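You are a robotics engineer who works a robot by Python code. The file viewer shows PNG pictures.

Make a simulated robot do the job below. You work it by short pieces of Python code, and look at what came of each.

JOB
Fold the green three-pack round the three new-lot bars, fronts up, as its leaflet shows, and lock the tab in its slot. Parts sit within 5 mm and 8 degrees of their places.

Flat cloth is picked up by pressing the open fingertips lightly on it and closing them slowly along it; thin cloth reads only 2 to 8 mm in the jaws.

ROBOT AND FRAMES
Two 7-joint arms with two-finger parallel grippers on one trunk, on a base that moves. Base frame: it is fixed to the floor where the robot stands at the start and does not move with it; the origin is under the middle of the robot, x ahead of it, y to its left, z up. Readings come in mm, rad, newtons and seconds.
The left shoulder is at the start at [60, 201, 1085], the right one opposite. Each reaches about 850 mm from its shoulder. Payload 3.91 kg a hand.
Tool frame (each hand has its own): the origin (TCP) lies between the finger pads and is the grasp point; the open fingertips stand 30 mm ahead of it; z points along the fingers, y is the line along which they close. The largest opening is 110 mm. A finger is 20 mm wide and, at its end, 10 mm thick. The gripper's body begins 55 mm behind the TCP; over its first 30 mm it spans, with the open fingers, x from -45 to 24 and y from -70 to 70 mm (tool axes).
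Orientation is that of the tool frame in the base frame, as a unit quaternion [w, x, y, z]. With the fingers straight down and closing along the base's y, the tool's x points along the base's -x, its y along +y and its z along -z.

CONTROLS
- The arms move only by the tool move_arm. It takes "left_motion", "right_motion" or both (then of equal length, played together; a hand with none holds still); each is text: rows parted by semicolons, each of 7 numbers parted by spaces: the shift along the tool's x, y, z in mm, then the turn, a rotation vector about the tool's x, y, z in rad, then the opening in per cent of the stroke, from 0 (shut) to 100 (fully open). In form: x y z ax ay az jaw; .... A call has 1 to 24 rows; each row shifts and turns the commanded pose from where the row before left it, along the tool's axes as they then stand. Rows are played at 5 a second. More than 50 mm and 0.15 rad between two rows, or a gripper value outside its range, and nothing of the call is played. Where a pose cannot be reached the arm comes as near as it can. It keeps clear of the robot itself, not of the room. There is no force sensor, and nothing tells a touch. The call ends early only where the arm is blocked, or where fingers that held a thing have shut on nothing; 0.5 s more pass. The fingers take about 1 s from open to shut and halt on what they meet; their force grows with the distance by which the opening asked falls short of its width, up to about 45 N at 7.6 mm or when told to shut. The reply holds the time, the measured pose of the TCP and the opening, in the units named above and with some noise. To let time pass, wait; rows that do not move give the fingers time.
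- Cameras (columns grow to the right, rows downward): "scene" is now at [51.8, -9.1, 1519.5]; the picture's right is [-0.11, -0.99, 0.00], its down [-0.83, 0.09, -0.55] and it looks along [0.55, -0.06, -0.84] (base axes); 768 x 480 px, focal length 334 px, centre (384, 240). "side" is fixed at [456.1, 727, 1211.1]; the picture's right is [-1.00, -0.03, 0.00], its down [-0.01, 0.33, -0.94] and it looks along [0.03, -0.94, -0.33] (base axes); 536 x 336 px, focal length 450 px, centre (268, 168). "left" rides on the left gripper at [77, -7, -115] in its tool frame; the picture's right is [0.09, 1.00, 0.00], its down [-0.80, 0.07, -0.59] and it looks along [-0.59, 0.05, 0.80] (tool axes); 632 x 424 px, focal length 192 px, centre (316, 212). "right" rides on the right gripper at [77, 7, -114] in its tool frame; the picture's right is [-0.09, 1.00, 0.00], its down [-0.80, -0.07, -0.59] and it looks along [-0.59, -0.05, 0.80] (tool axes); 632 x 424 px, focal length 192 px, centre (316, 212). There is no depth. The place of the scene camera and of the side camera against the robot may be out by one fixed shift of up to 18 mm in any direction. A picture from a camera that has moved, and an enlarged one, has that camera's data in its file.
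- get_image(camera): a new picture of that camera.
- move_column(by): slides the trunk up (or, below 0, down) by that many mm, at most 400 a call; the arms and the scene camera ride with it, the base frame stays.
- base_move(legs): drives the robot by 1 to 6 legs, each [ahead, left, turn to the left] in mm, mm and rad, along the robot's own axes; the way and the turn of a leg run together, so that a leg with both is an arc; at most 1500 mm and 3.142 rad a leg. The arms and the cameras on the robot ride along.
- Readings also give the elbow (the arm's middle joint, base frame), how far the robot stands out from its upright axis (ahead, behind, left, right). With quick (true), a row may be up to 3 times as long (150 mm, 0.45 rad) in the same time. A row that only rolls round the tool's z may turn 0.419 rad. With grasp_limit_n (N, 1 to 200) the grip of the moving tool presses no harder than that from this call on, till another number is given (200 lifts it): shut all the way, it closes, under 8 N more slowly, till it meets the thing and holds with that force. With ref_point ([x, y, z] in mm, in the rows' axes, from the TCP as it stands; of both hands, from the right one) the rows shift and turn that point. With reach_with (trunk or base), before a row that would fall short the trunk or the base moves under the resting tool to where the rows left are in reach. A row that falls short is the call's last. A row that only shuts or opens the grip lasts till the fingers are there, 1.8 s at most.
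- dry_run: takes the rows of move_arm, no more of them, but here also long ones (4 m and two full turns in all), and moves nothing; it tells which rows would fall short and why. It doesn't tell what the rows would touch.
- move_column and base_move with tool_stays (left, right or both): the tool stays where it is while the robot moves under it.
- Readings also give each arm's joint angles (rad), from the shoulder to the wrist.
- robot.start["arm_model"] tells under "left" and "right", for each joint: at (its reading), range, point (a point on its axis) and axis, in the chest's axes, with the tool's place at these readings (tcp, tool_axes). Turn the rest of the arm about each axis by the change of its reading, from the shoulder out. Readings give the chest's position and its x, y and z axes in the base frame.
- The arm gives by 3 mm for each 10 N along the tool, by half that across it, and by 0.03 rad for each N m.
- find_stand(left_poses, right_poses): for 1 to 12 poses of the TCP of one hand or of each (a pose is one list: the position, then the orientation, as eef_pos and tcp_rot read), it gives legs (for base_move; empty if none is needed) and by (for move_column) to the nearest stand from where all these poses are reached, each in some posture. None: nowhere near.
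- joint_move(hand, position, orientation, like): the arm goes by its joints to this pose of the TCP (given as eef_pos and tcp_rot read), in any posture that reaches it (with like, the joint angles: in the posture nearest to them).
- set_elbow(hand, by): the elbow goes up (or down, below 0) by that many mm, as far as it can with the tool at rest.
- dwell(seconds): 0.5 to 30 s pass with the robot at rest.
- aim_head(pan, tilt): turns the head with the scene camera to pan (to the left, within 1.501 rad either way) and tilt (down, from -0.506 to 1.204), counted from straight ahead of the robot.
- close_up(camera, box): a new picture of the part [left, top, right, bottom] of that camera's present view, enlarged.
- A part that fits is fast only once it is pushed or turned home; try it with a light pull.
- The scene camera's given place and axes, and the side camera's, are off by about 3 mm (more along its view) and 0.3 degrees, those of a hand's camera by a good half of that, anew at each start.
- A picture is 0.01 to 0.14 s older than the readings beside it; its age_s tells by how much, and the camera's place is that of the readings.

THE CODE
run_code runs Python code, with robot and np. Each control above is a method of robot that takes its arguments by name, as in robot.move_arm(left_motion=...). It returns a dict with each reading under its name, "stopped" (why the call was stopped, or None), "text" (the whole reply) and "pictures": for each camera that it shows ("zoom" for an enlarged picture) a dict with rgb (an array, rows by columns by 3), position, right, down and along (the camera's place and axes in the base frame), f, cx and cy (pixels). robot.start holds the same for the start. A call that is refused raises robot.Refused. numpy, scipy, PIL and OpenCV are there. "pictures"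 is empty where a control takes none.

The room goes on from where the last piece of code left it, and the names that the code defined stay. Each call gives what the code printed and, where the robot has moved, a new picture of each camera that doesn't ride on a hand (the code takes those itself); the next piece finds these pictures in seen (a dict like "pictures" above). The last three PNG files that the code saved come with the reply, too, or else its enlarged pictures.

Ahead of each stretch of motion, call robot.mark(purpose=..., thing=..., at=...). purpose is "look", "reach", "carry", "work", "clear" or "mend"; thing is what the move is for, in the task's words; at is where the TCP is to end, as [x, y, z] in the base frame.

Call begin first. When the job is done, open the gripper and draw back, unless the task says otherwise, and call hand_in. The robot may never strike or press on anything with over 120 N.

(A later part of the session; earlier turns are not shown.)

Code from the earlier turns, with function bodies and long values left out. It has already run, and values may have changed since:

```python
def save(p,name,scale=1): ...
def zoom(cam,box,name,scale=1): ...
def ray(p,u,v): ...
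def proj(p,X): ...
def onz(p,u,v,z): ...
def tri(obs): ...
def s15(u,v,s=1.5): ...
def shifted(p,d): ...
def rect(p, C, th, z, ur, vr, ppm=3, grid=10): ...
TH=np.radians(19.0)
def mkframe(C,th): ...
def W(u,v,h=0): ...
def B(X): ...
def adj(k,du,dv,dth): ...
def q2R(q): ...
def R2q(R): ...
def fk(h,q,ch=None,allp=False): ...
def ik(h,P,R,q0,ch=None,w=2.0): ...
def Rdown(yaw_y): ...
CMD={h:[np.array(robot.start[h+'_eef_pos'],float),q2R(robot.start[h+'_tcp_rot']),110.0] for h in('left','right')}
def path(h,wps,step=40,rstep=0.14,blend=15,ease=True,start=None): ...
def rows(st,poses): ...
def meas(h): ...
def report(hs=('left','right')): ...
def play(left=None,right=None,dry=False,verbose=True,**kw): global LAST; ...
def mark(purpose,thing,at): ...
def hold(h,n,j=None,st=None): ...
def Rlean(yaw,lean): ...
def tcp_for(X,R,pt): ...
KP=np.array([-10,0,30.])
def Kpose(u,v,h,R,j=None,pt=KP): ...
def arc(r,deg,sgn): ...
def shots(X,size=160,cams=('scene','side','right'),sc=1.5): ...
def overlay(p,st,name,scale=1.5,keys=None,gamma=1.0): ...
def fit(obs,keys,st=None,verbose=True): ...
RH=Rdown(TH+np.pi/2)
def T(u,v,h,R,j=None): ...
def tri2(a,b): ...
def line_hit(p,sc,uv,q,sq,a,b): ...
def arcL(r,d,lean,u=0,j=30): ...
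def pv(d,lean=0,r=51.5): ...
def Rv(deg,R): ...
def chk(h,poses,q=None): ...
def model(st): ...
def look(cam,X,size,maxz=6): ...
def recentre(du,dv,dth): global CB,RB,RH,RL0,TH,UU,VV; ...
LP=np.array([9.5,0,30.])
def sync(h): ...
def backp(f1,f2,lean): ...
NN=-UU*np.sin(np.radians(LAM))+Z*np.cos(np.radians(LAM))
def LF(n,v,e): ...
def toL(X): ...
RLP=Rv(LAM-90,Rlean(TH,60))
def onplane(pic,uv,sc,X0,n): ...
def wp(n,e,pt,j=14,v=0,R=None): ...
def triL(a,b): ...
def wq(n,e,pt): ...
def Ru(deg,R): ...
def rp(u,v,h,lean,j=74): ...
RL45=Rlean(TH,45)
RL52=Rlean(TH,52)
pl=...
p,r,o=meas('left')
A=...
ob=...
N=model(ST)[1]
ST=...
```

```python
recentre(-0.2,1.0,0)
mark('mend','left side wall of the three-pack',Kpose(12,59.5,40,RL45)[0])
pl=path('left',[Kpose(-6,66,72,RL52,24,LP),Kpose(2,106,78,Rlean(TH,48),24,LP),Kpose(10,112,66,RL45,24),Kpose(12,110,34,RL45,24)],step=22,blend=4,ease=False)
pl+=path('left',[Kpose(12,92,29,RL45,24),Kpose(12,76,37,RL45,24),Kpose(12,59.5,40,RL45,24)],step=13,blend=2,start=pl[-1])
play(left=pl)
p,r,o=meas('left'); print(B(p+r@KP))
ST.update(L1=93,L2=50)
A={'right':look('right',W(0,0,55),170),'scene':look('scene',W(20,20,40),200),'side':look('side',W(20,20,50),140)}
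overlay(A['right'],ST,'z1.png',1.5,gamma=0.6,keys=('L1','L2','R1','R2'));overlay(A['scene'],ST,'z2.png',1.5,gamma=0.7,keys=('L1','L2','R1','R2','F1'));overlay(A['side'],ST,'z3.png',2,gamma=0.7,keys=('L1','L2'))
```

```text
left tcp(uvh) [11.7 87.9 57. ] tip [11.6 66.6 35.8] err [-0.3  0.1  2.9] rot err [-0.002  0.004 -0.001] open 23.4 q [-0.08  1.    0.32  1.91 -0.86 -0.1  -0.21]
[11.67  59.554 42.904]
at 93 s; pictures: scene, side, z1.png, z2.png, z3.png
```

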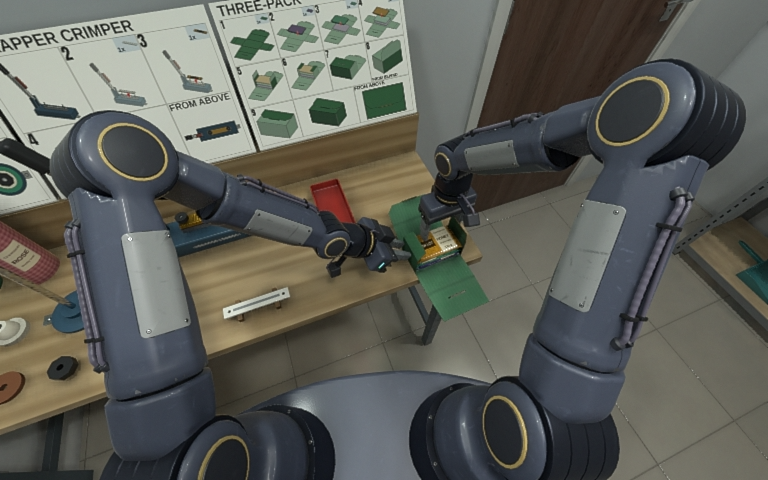

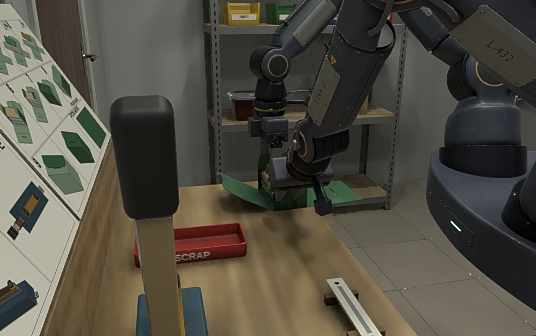

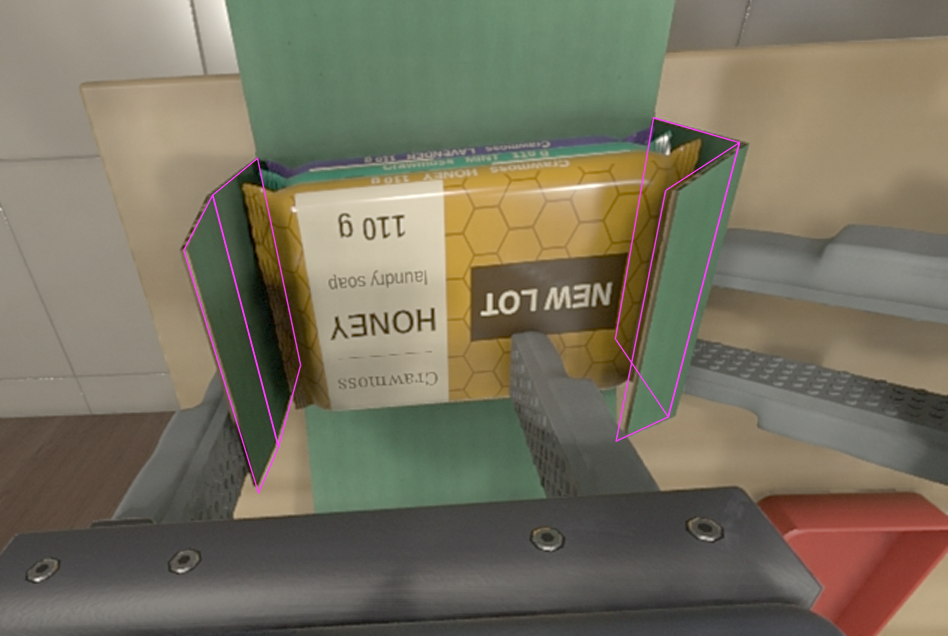

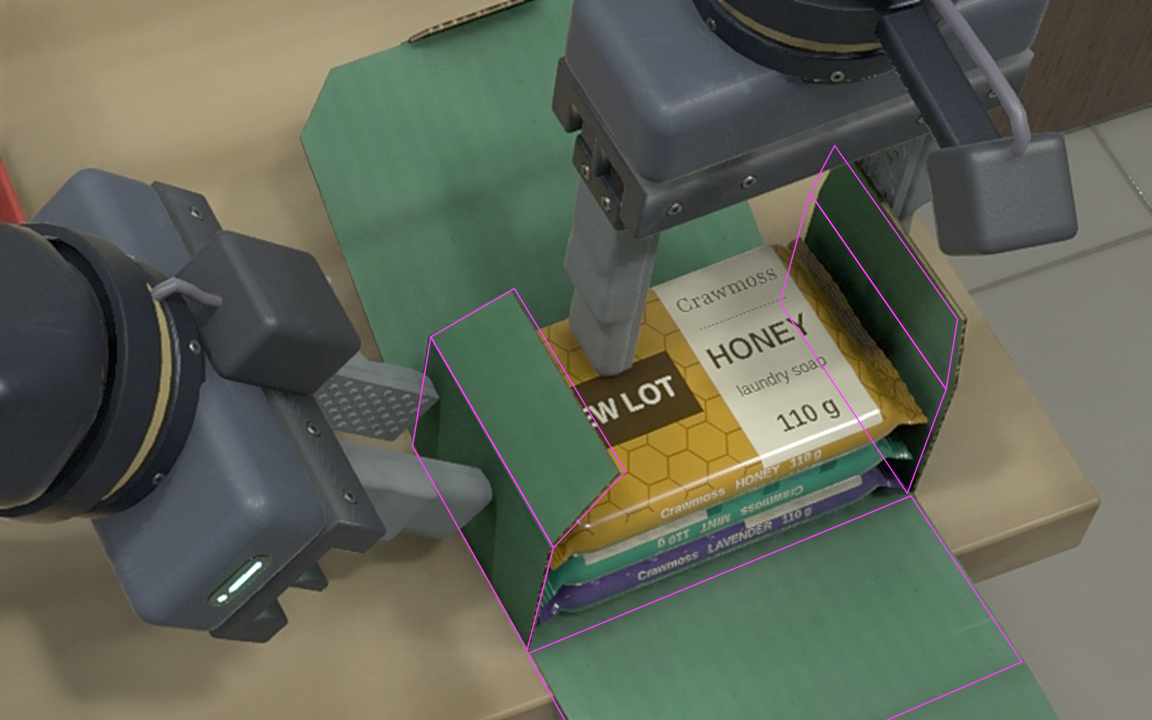

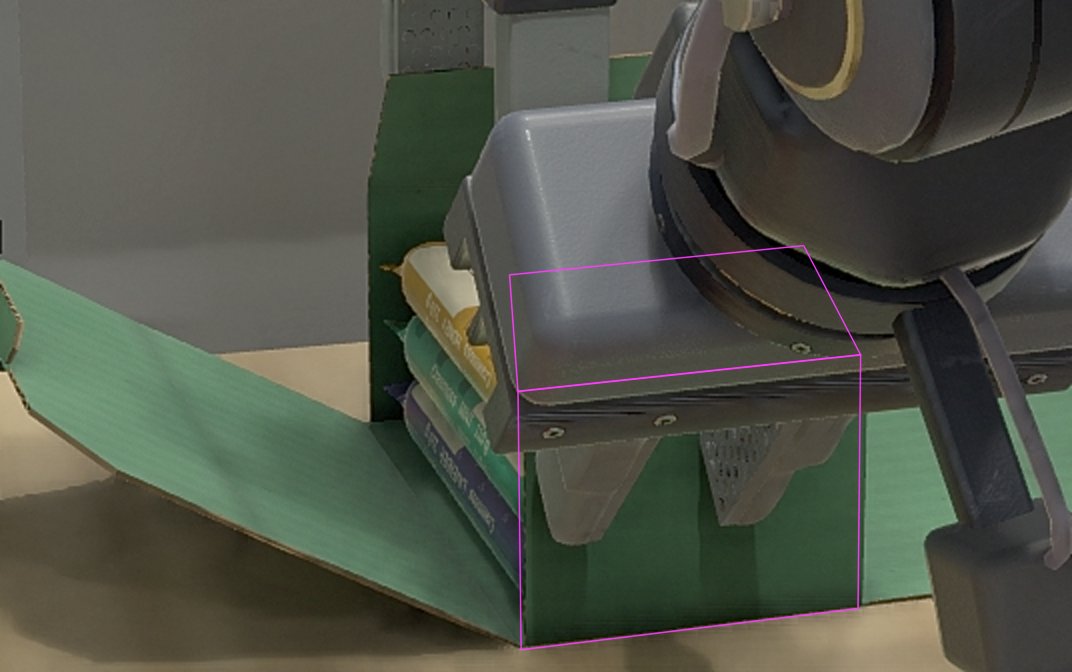

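```python
mark('work','top flaps of both side walls',T(24,-0.5,58,RH)[0])
pr=path('right',[T(19,-33,58,RH,105),T(24,-37,68,RH,105)],step=6,blend=2,ease=False)
for x in pr[2:]: x[2]=105
pr[0][2]=pr[1][2]=74
pr+=path('right',[T(24,-27,75.5,RH,105),T(24,-10,76,RH,105),T(24,-0.5,74,RH,105)],step=8,blend=2,start=pr[-1])
play(right=pr)
ST.update(R1=93,R2=18)
A={'right':look('right',W(0,0,55),170),'scene':look('scene',W(20,20,40),200),'side':look('side',W(20,20,50),140)}
overlay(A['right'],ST,'z1.png',1.5,gamma=0.6,keys=('L1','L2','R1','R2'));overlay(A['scene'],ST,'z2.png',1.5,gamma=0.7,keys=('L1','L2','R1','R2','F1'))
```

```text
right tcp(uvh) [ 24.5  -1.5 103.6] tip [24.5 -1.6 73.6] err [ 0.5 -1.  -0.4] rot err [-0.004  0.001 -0.002] open 105.6 q [-0.04  0.68  0.1   1.72 -0.56  0.86  0.2 ]
at 96 s; pictures: scene, side, z1.png, z2.png
```

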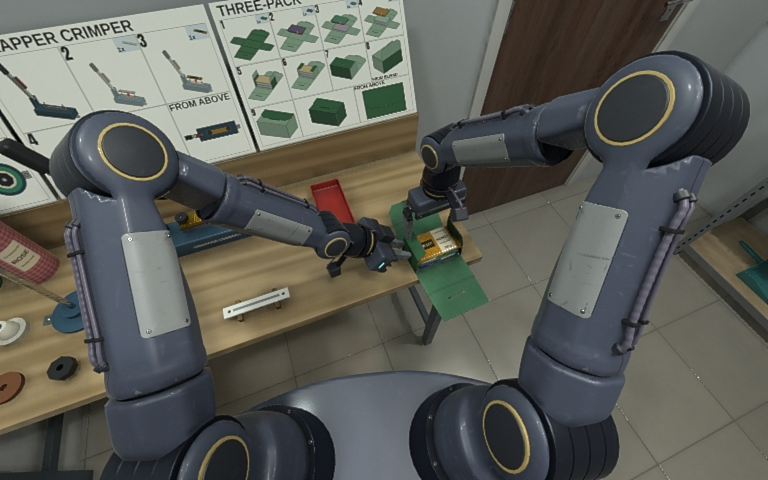

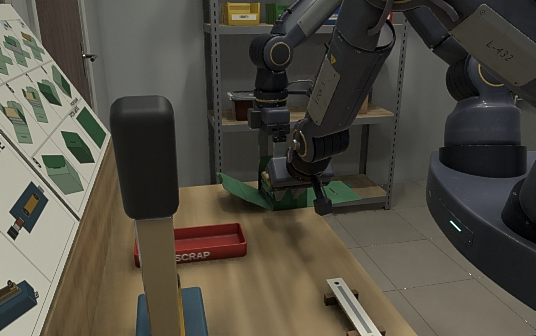

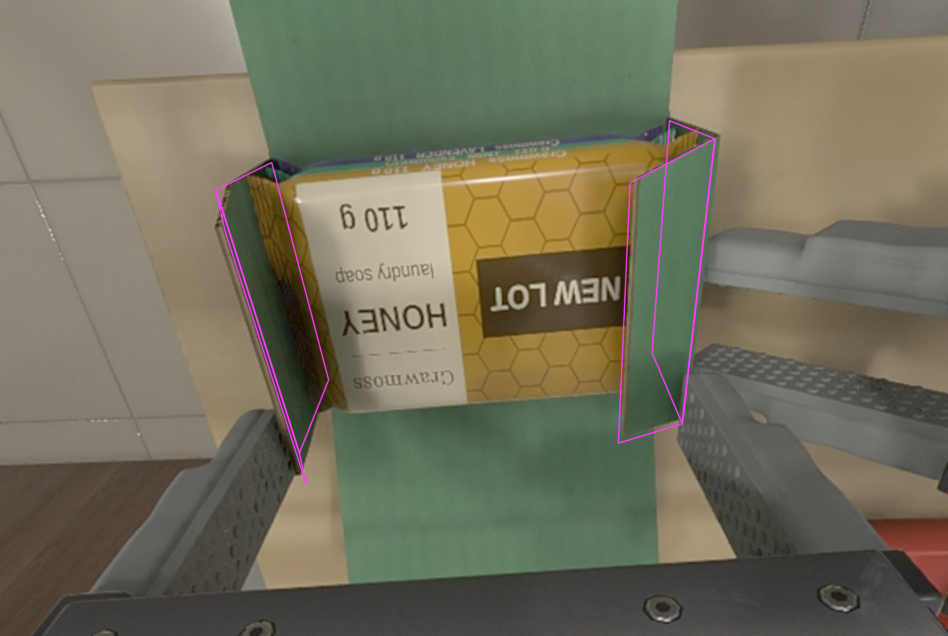

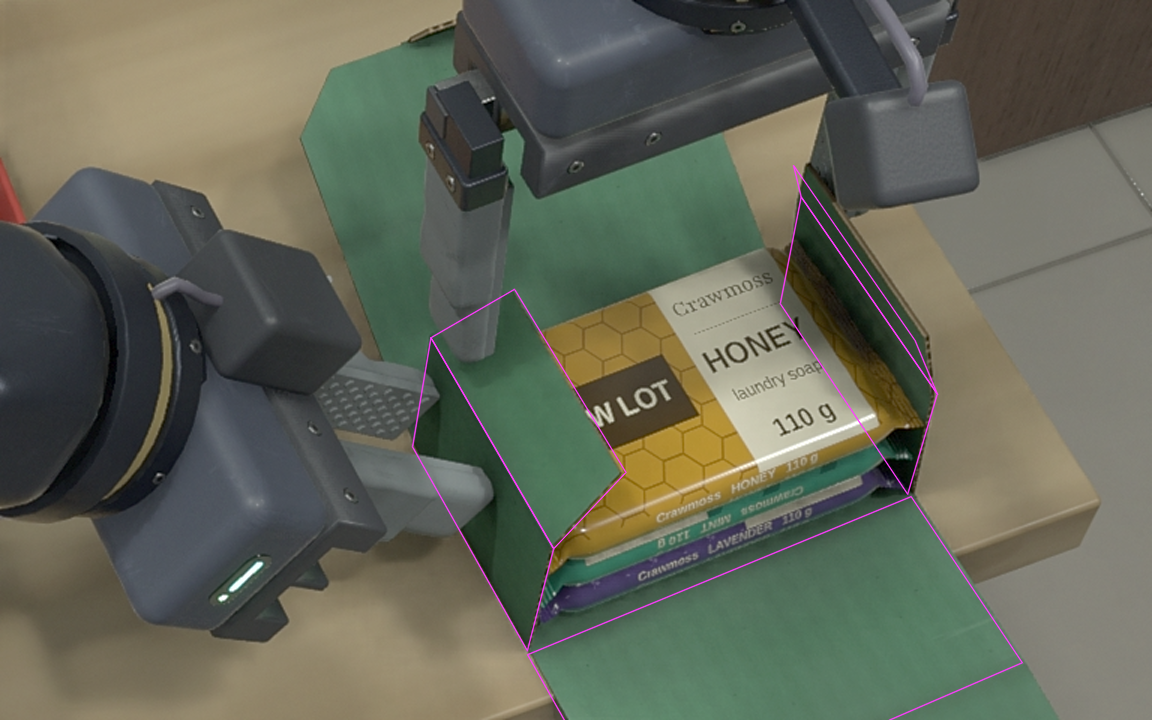

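```python
play(right=[list(T(24,1.2,71,RH,101)),list(T(24,1.5,67,RH,101)),list(T(24,1.2,63.5,RH,101))])
ST.update(R1=92,R2=50)
A={'right':look('right',W(0,0,55),170),'scene':look('scene',W(20,20,40),200),'side':look('side',W(20,20,50),140)}
overlay(A['right'],ST,'z1.png',2,gamma=0.6,keys=('L1','L2','R1','R2'));overlay(A['scene'],ST,'z2.png',1.5,gamma=0.7,keys=('L1','L2','R1','R2','F1'))
```

```text
right tcp(uvh) [24.6 -0.6 94.4] tip [24.6 -0.8 64.4] err [ 0.6 -1.8  0.9] rot err [-0.006  0.001 -0.002] open 98.7 q [-0.04  0.7   0.09  1.72 -0.57  0.84  0.21]
at 97 s; pictures: scene, side, z1.png, z2.png
```

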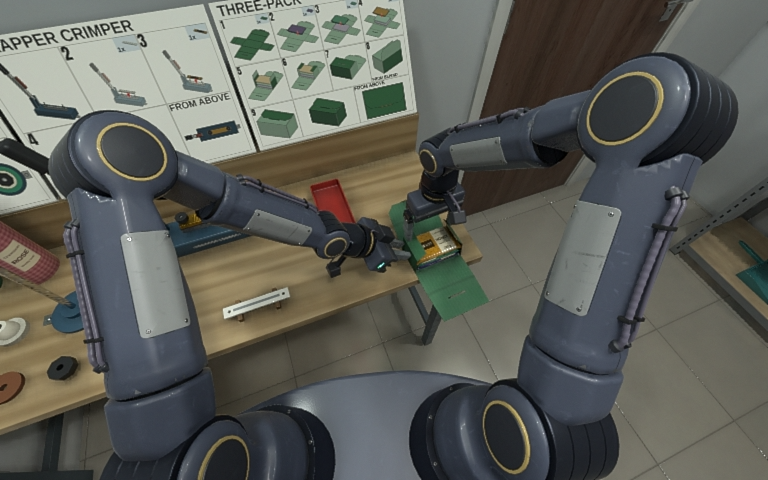

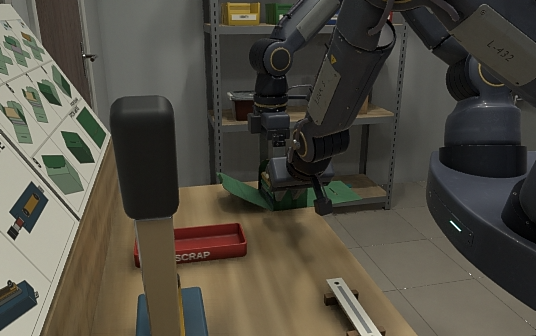

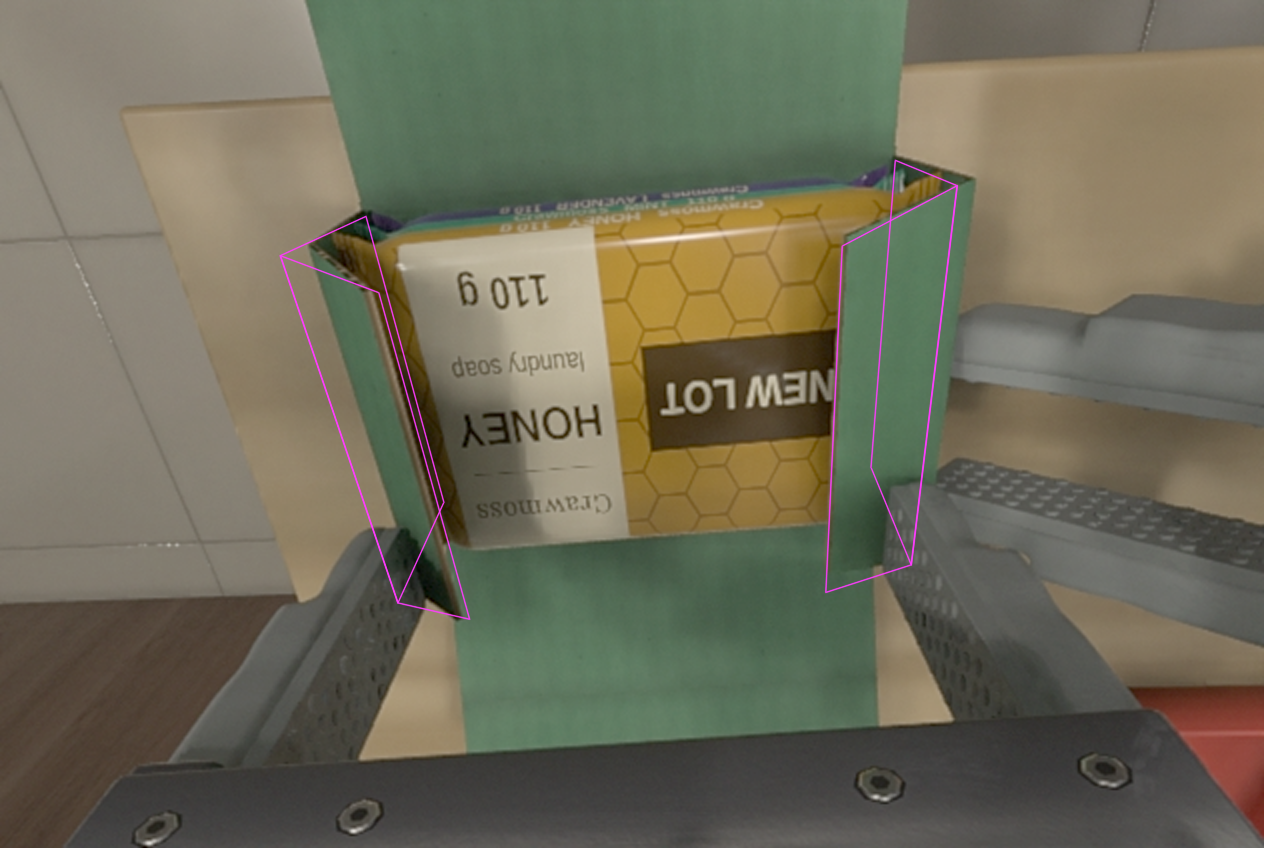

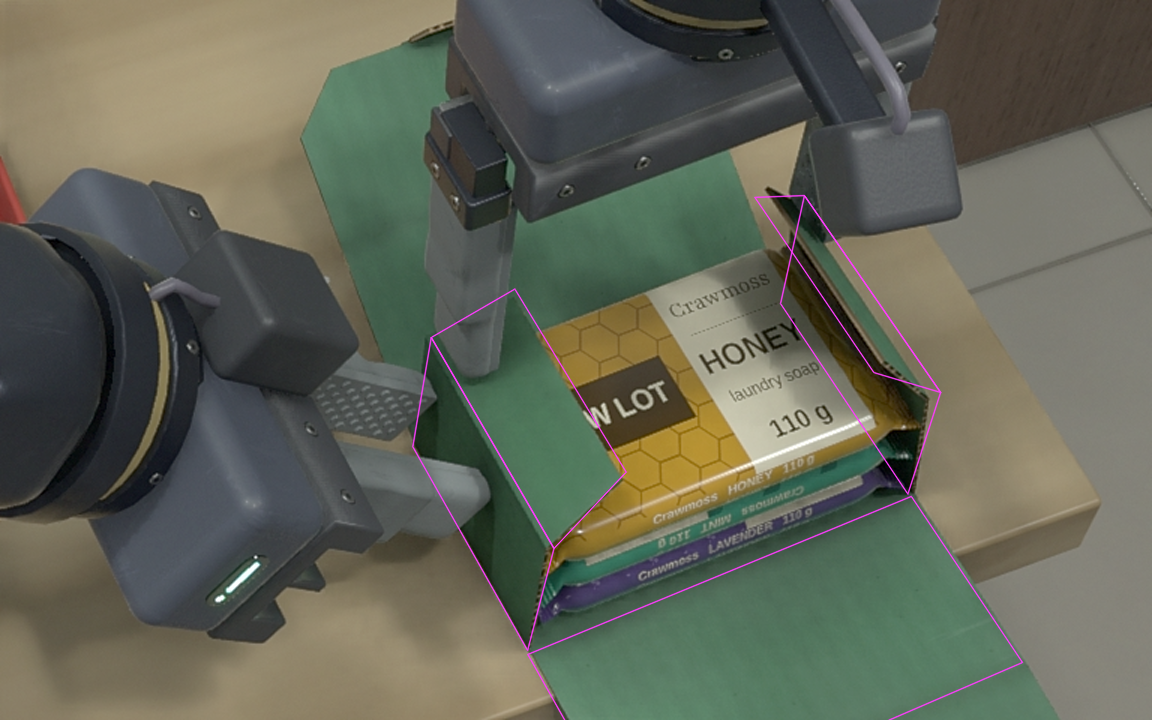

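```python
play(right=[list(T(24,0.8,61,RH,101)),list(T(24,0.4,58.8,RH,101)),list(T(24,0.2,57.0,RH,101))])
ST.update(R1=92,R2=78,L1=92,L2=78)
A={'right':look('right',W(0,0,55),170),'scene':look('scene',W(20,20,40),200),'side':look('side',W(20,20,50),140),'left':look('left',W(0,50,50),140)}
overlay(A['right'],ST,'z1.png',2,gamma=0.6,keys=('L1','L2','R1','R2'));overlay(A['scene'],ST,'z2.png',1.5,gamma=0.7,keys=('L1','L2','R1','R2','F1'))
```

```text
right tcp(uvh) [23.7  0.  87.7] tip [23.7 -0.2 57.7] err [-0.3 -0.2  0.7] rot err [-0.008 -0.001 -0.002] open 101.9 q [-0.04  0.72  0.09  1.72 -0.58  0.83  0.22]
at 98 s; pictures: scene, side, z1.png, z2.png
```

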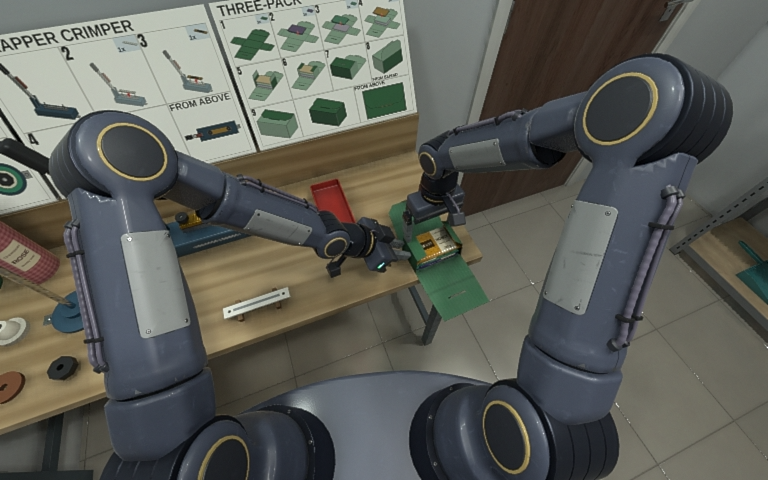

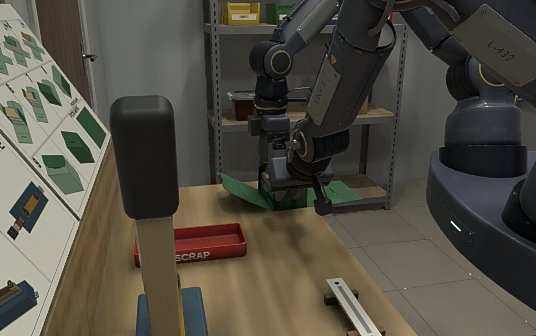

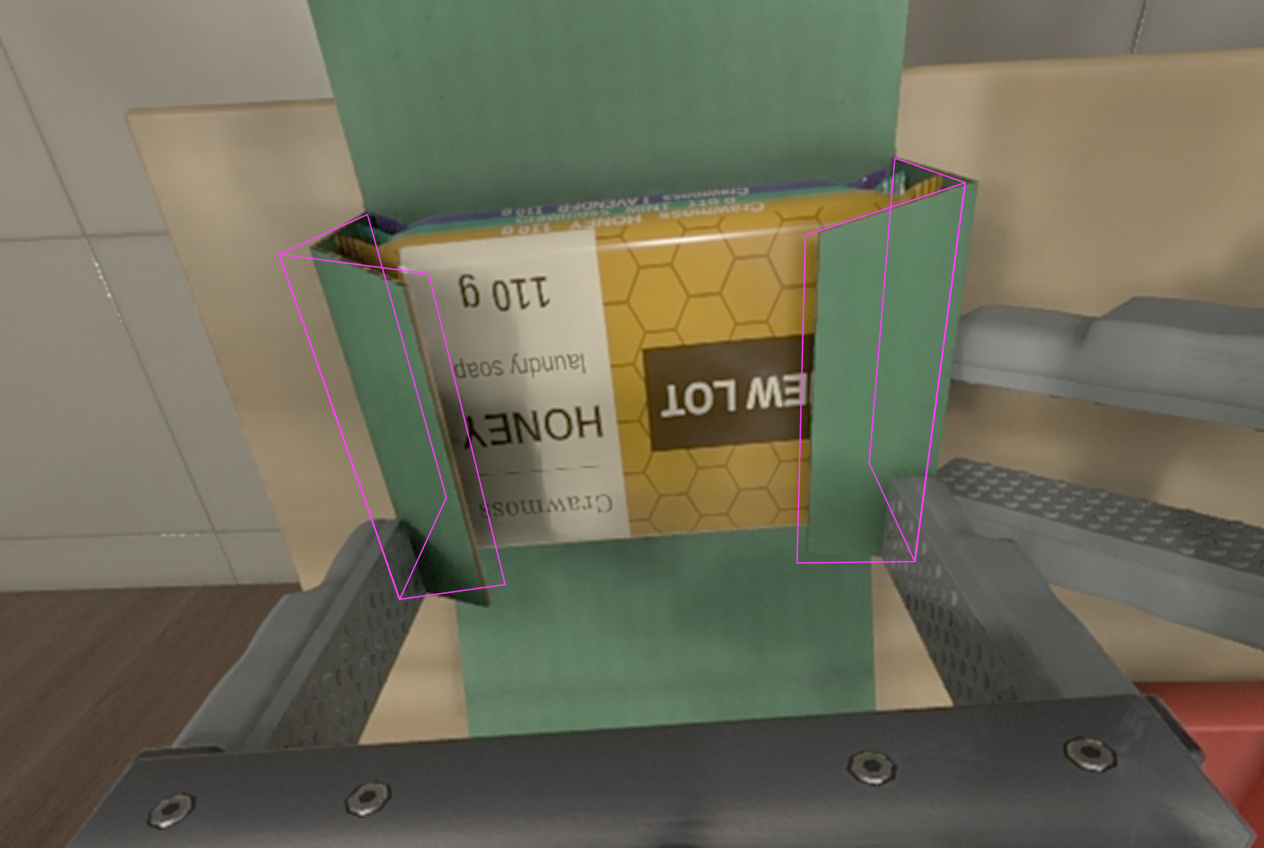

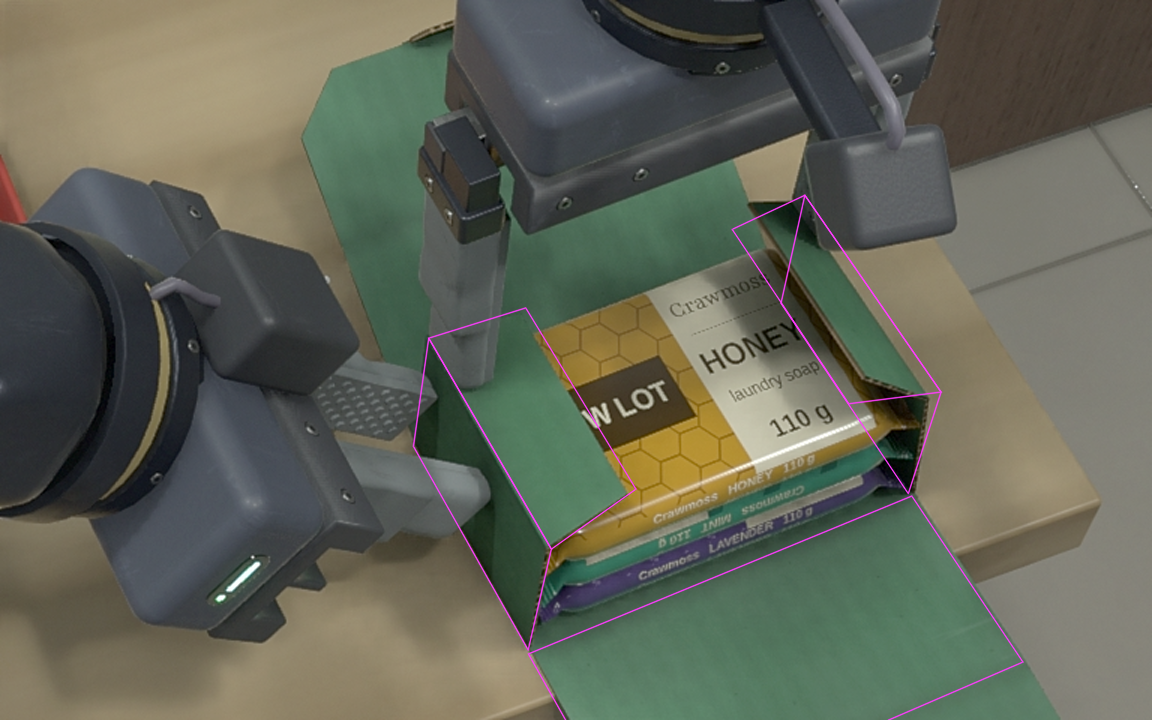

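```python
play(right=[list(T(24,1.6,56.6,RH,96)),list(T(24,1.6,56.0,RH,96)),list(T(24,1.6,55.8,RH,96))])
ST.update(R1=95,R2=80,L1=92,L2=84)
A={'right':look('right',W(0,0,55),170),'scene':look('scene',W(20,20,40),200),'side':look('side',W(20,20,50),140),'left':look('left',W(0,50,50),140)}
overlay(A['right'],None,'z1.png',2,gamma=0.6);overlay(A['scene'],None,'z2.png',1.5,gamma=0.7)
```

```text
right tcp(uvh) [25.   0.8 86.9] tip [25.1  0.6 56.9] err [ 1.  -0.8  1.1] rot err [-0.005 -0.005 -0.002] open 96.0 q [-0.04  0.72  0.09  1.73 -0.58  0.82  0.22]
at 99 s; pictures: scene, side, z1.png, z2.png
```

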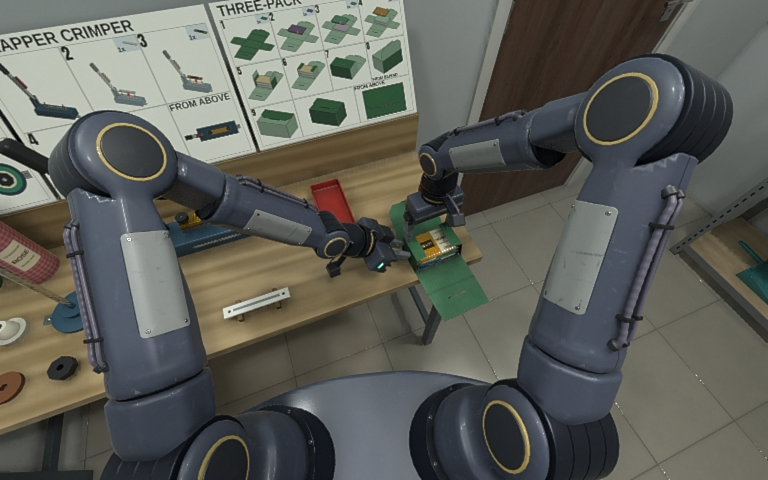

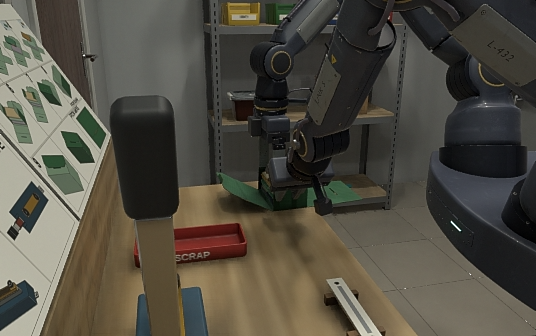

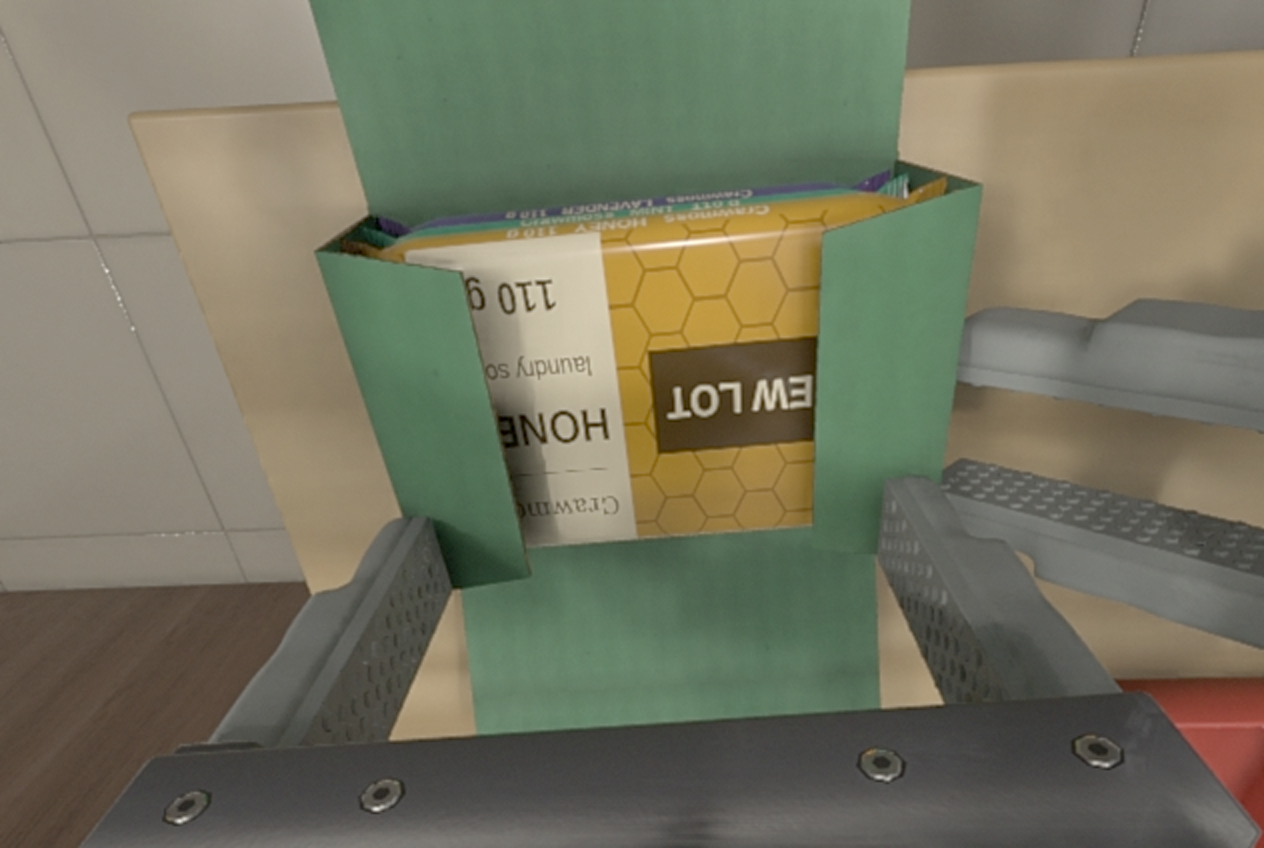

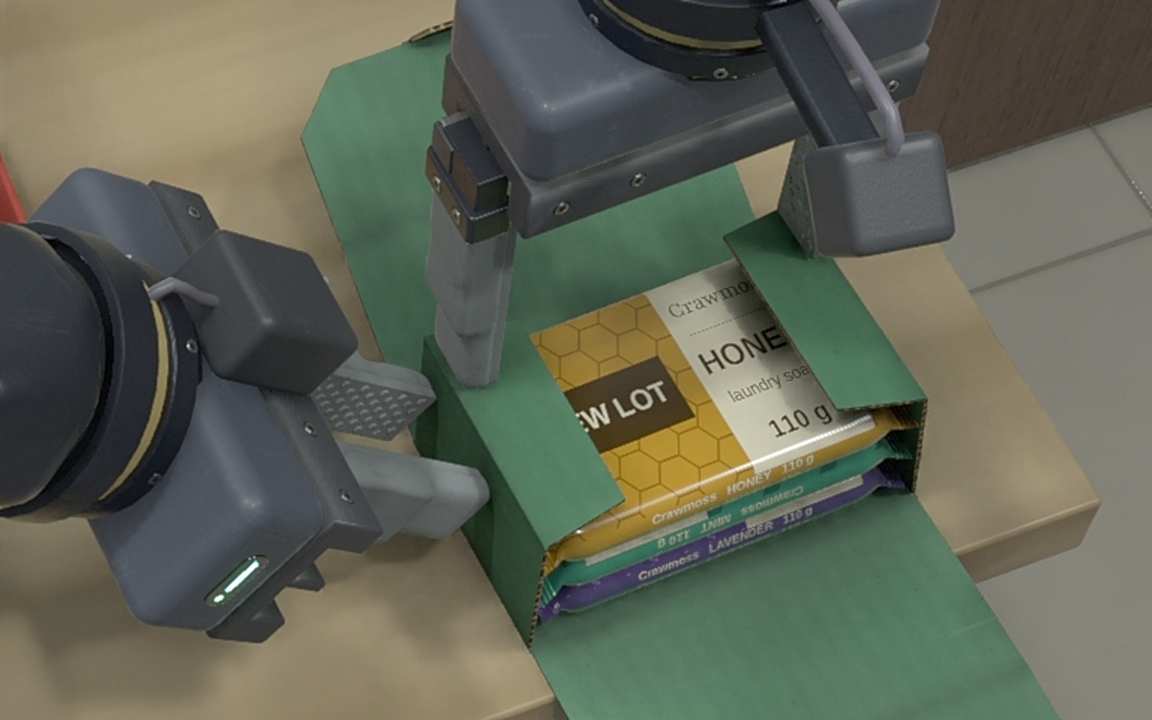

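```python
RL55=Rlean(TH,55); RL50=Rlean(TH,50); RL45=Rlean(TH,45)
pl=path('left',[Kpose(10,70,42,RL45,24),Kpose(-60,74,40,Rlean(TH,47),10),Kpose(-116,72,22,RL50,0),Kpose(-118,70,-22,RL50,0)],step=24,blend=4,ease=False)
pl=[list(Kpose(12,63,40,RL45,24))]+pl
for x in pl[2:]: x[2]=0
pl+=path('left',[Kpose(-118,44,-24,RL50,0)],step=16,start=pl[-1])
r=play(left=pl,dry=True)
if 'every row' in r['text']:
    mark('reach','front flap of the three-pack',pl[-1][0])
    r=play(left=pl)
    A={'right':look('right',W(0,0,55),170),'scene':look('scene',W(-40,20,20),300),'left':look('left',W(-100,50,0),200)}
    overlay(A['right'],None,'z1.png',2,gamma=0.6);overlay(A['scene'],ST,'z2.png',1.5,gamma=0.7,keys=('F1','F2','slot'));overlay(A['left'],None,'z3.png',1.5,gamma=0.7)
```

```text
every row is in reach
left tcp(uvh) [-118.6   73.7  -10.8] tip [-118.5   50.6  -30. ] err [-0.6  0.3  1.6] rot err [-0.004  0.002  0.002] open 0.0 q [-0.53  1.26  0.02  2.1  -0.4  -0.74 -0.4 ]
at 102 s; pictures: scene, side, z1.png, z2.png, z3.png
```

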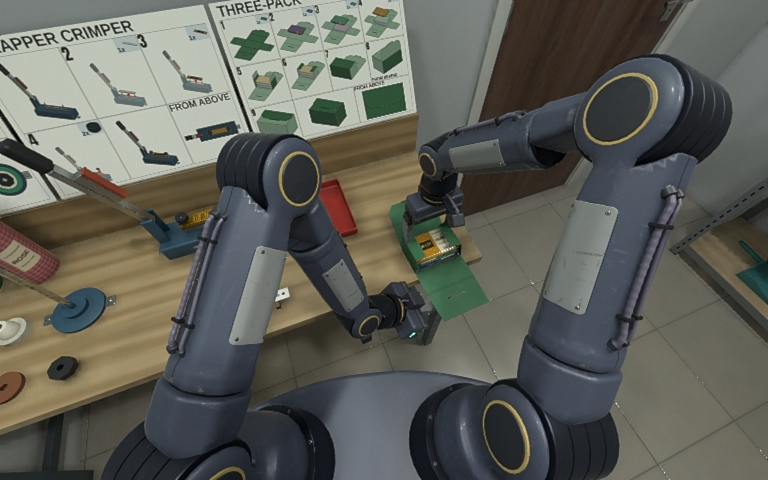

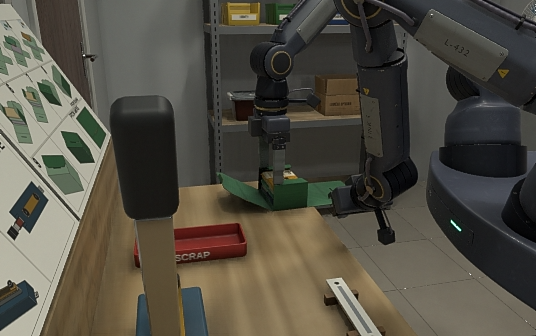

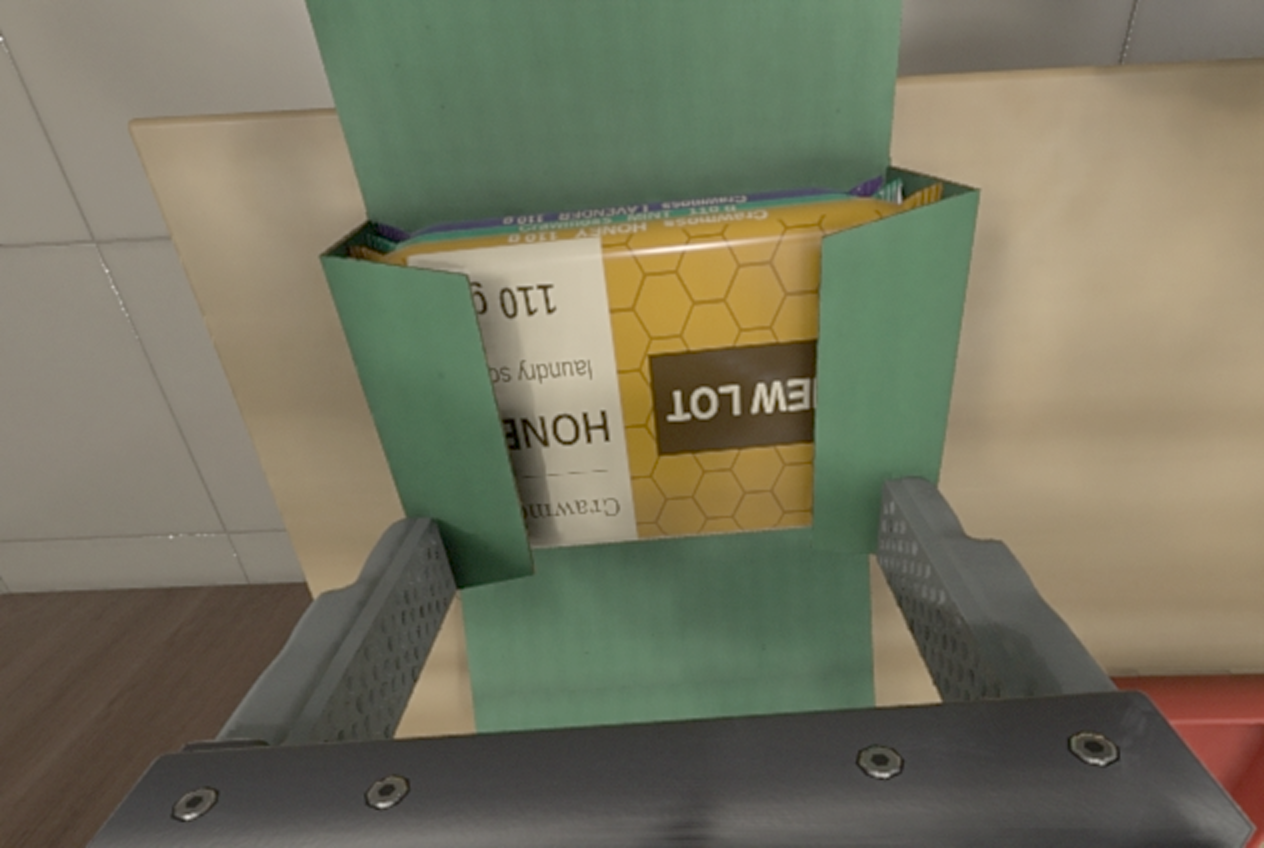

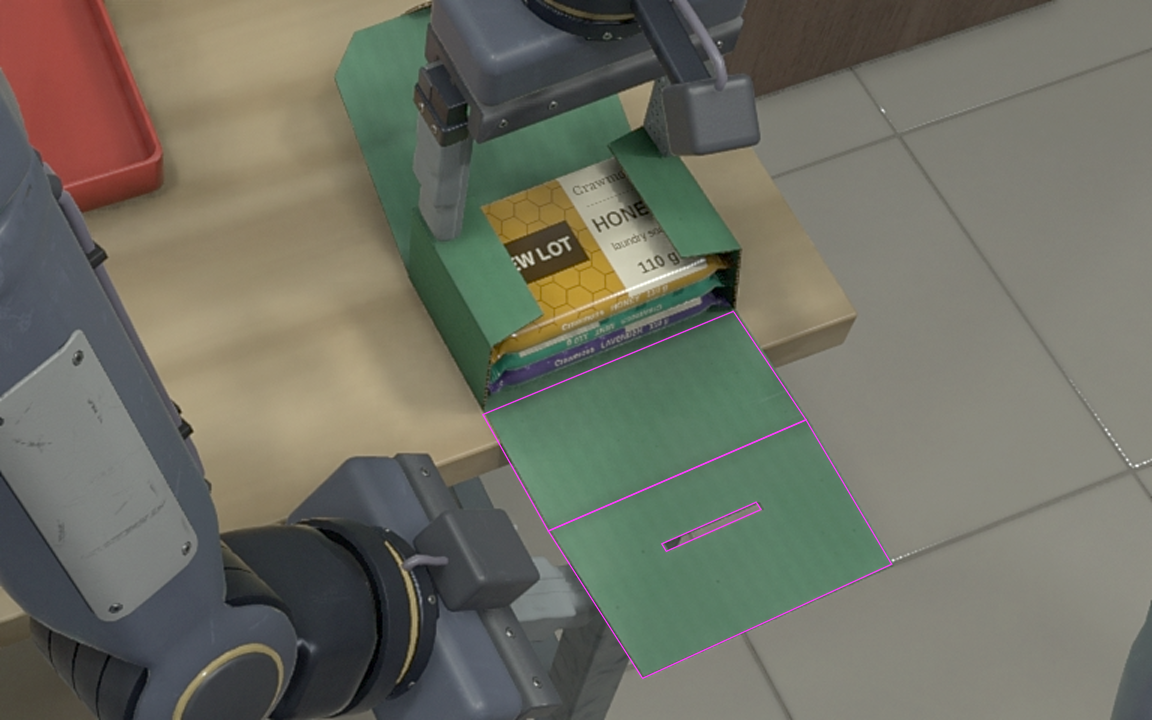

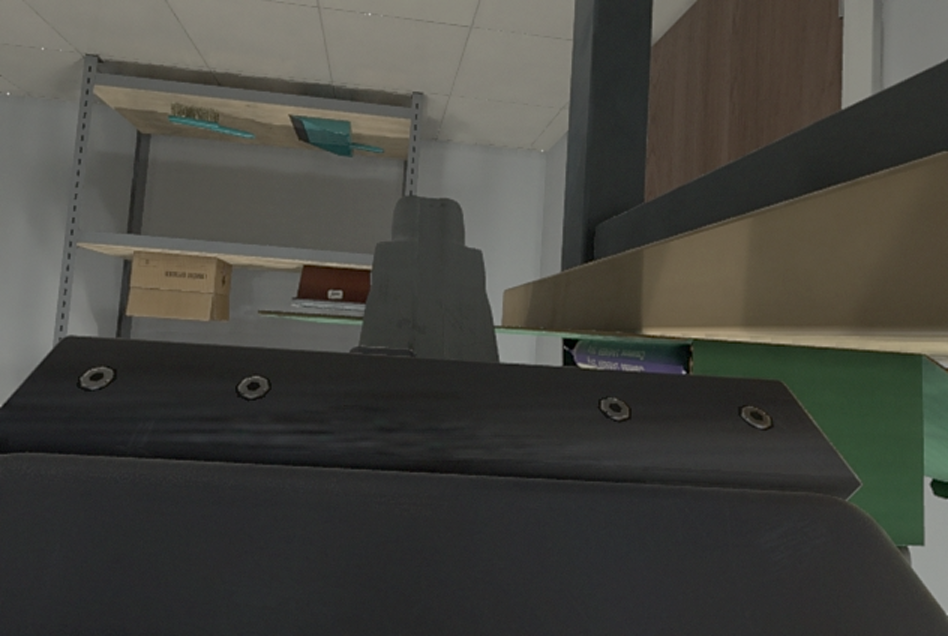

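```python
def fr(phi,r,kv,lean):
    a=np.radians(phi); eu=-37.3-r*np.cos(a)-np.sin(a); eh=r*np.sin(a)-np.cos(a)
    return Kpose(eu-8,kv,eh+1-(60-kv)*np.tan(np.radians(90-lean))-2,Rlean(TH,lean),0)
mark('work','front flap of the three-pack',Kpose(-27,40,80,RL55,0,LP)[0])
pl=path('left',[fr(10,75,44,50),fr(25,80,44,50),fr(42,90,44,50),fr(58,103,43,51),fr(72,118,38,53),Kpose(-50,37,108,RL55,0,LP),Kpose(-34,37,105,RL55,0,LP)],step=20,blend=3,ease=True)
r=play(left=pl,dry=True)
if 'every row' in r['text']:
    r=play(left=pl)
    ST.update(F1=91,F2=14)
    A={'right':look('right',W(-10,0,70),170),'scene':look('scene',W(-10,20,60),220),'left':look('left',W(-10,50,70),200),'side':look('side',W(-10,50,70),160)}
    overlay(A['right'],None,'z1.png',1.5,gamma=0.6);overlay(A['scene'],ST,'z2.png',1.5,gamma=0.7,keys=('F1','F2','slot'));overlay(A['left'],ST,'z3.png',1.5,gamma=0.7,keys=('F1','F2','L1'))
```

```text
every row is in reach
left tcp(uvh) [-33.3  57.1 133.6] tip [-33.4  32.4 116.6] err [0.7 1.  3.6] rot err [-0.008  0.004 -0.003] open 0.0 q [-0.21  0.87  0.33  2.02 -0.73 -0.27 -0.19]
at 105 s; pictures: scene, side, z1.png, z2.png, z3.png
```

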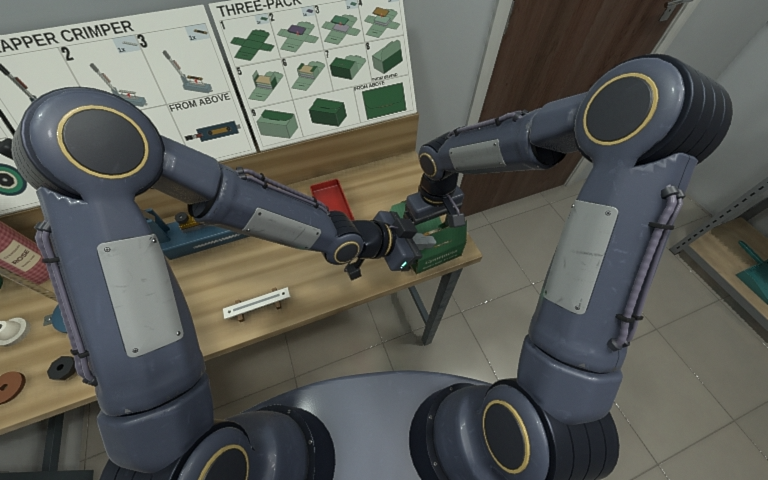

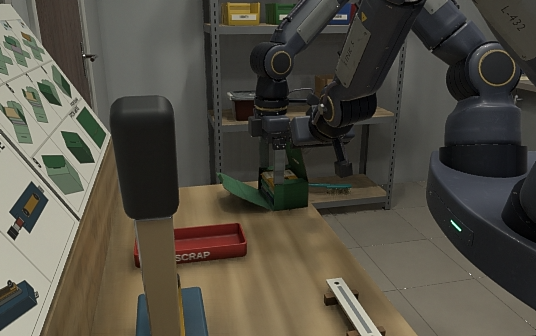

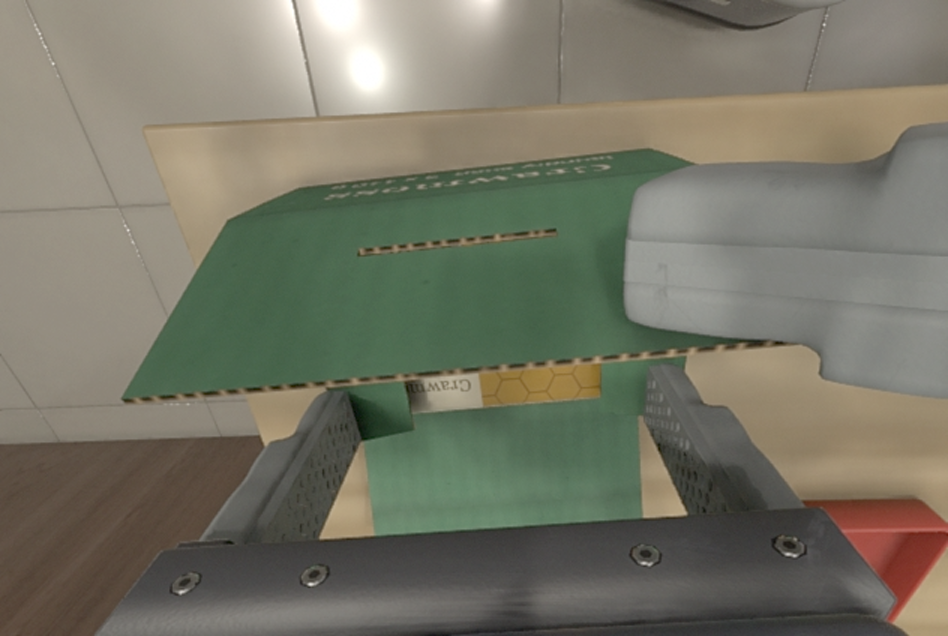

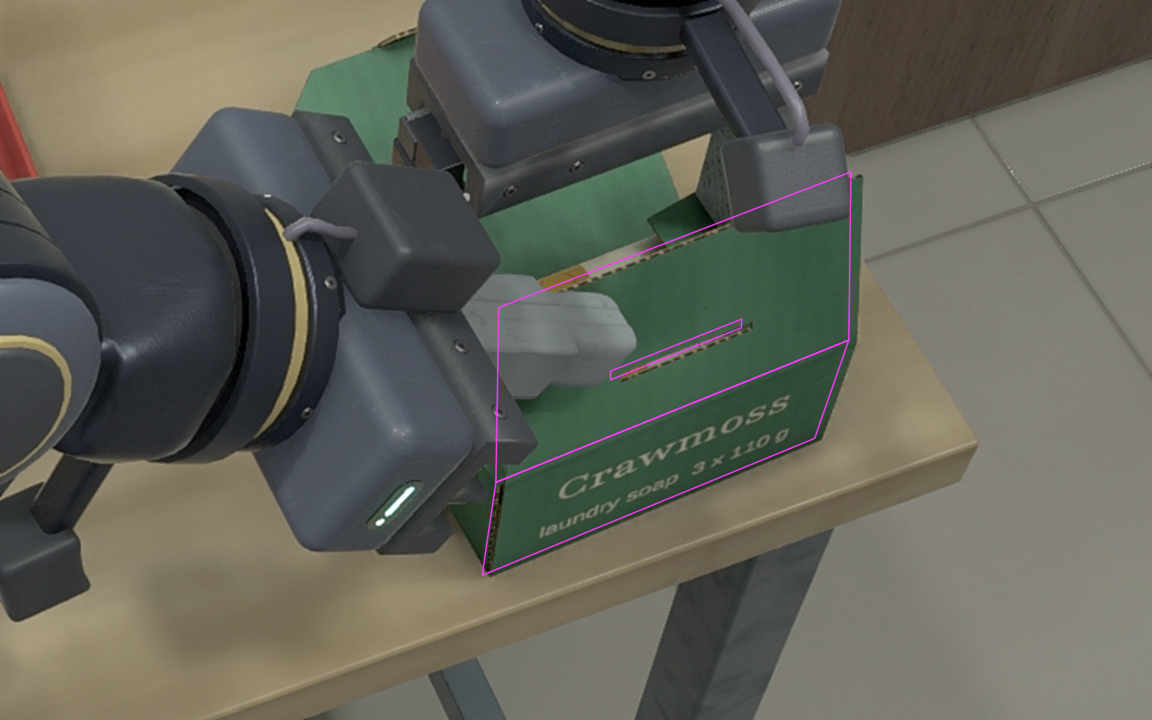

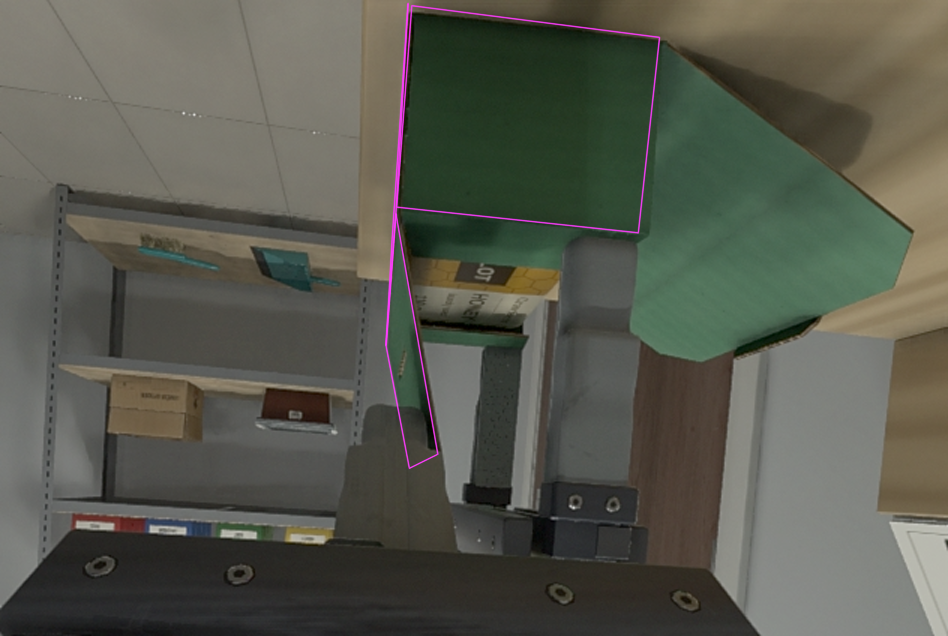

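```python
pl=path('left',[Kpose(-27,38,100,RL55,0,LP),Kpose(-24.5,39,91,RL55,0,LP),Kpose(-24.5,40,79,RL55,0,LP)],step=9,blend=2)
r=play(left=pl)
ST.update(F1=90.5,F2=41,dv=-1.8,du=0.5,dth=-0.6)
A={'right':look('right',W(-10,0,70),170),'scene':look('scene',W(-10,20,60),220),'left':look('left',W(-10,50,70),140),'side':look('side',W(-10,50,70),130)}
overlay(A['side'],None,'z1.png',2,gamma=0.6);overlay(A['scene'],ST,'z2.png',1.5,gamma=0.7,keys=('F1','F2','slot'));overlay(A['left'],ST,'z3.png',1.5,gamma=0.6,keys=('F1','F2','L1'))
```

```text
left tcp(uvh) [-24.3  59.5 106.4] tip [-24.5  34.8  89.4] err [0.2 0.4 2.4] rot err [-0.007  0.002 -0.004] open 0.0 q [-0.18  0.94  0.3   2.   -0.75 -0.31 -0.22]
at 106 s; pictures: scene, side, z1.png, z2.png, z3.png
```

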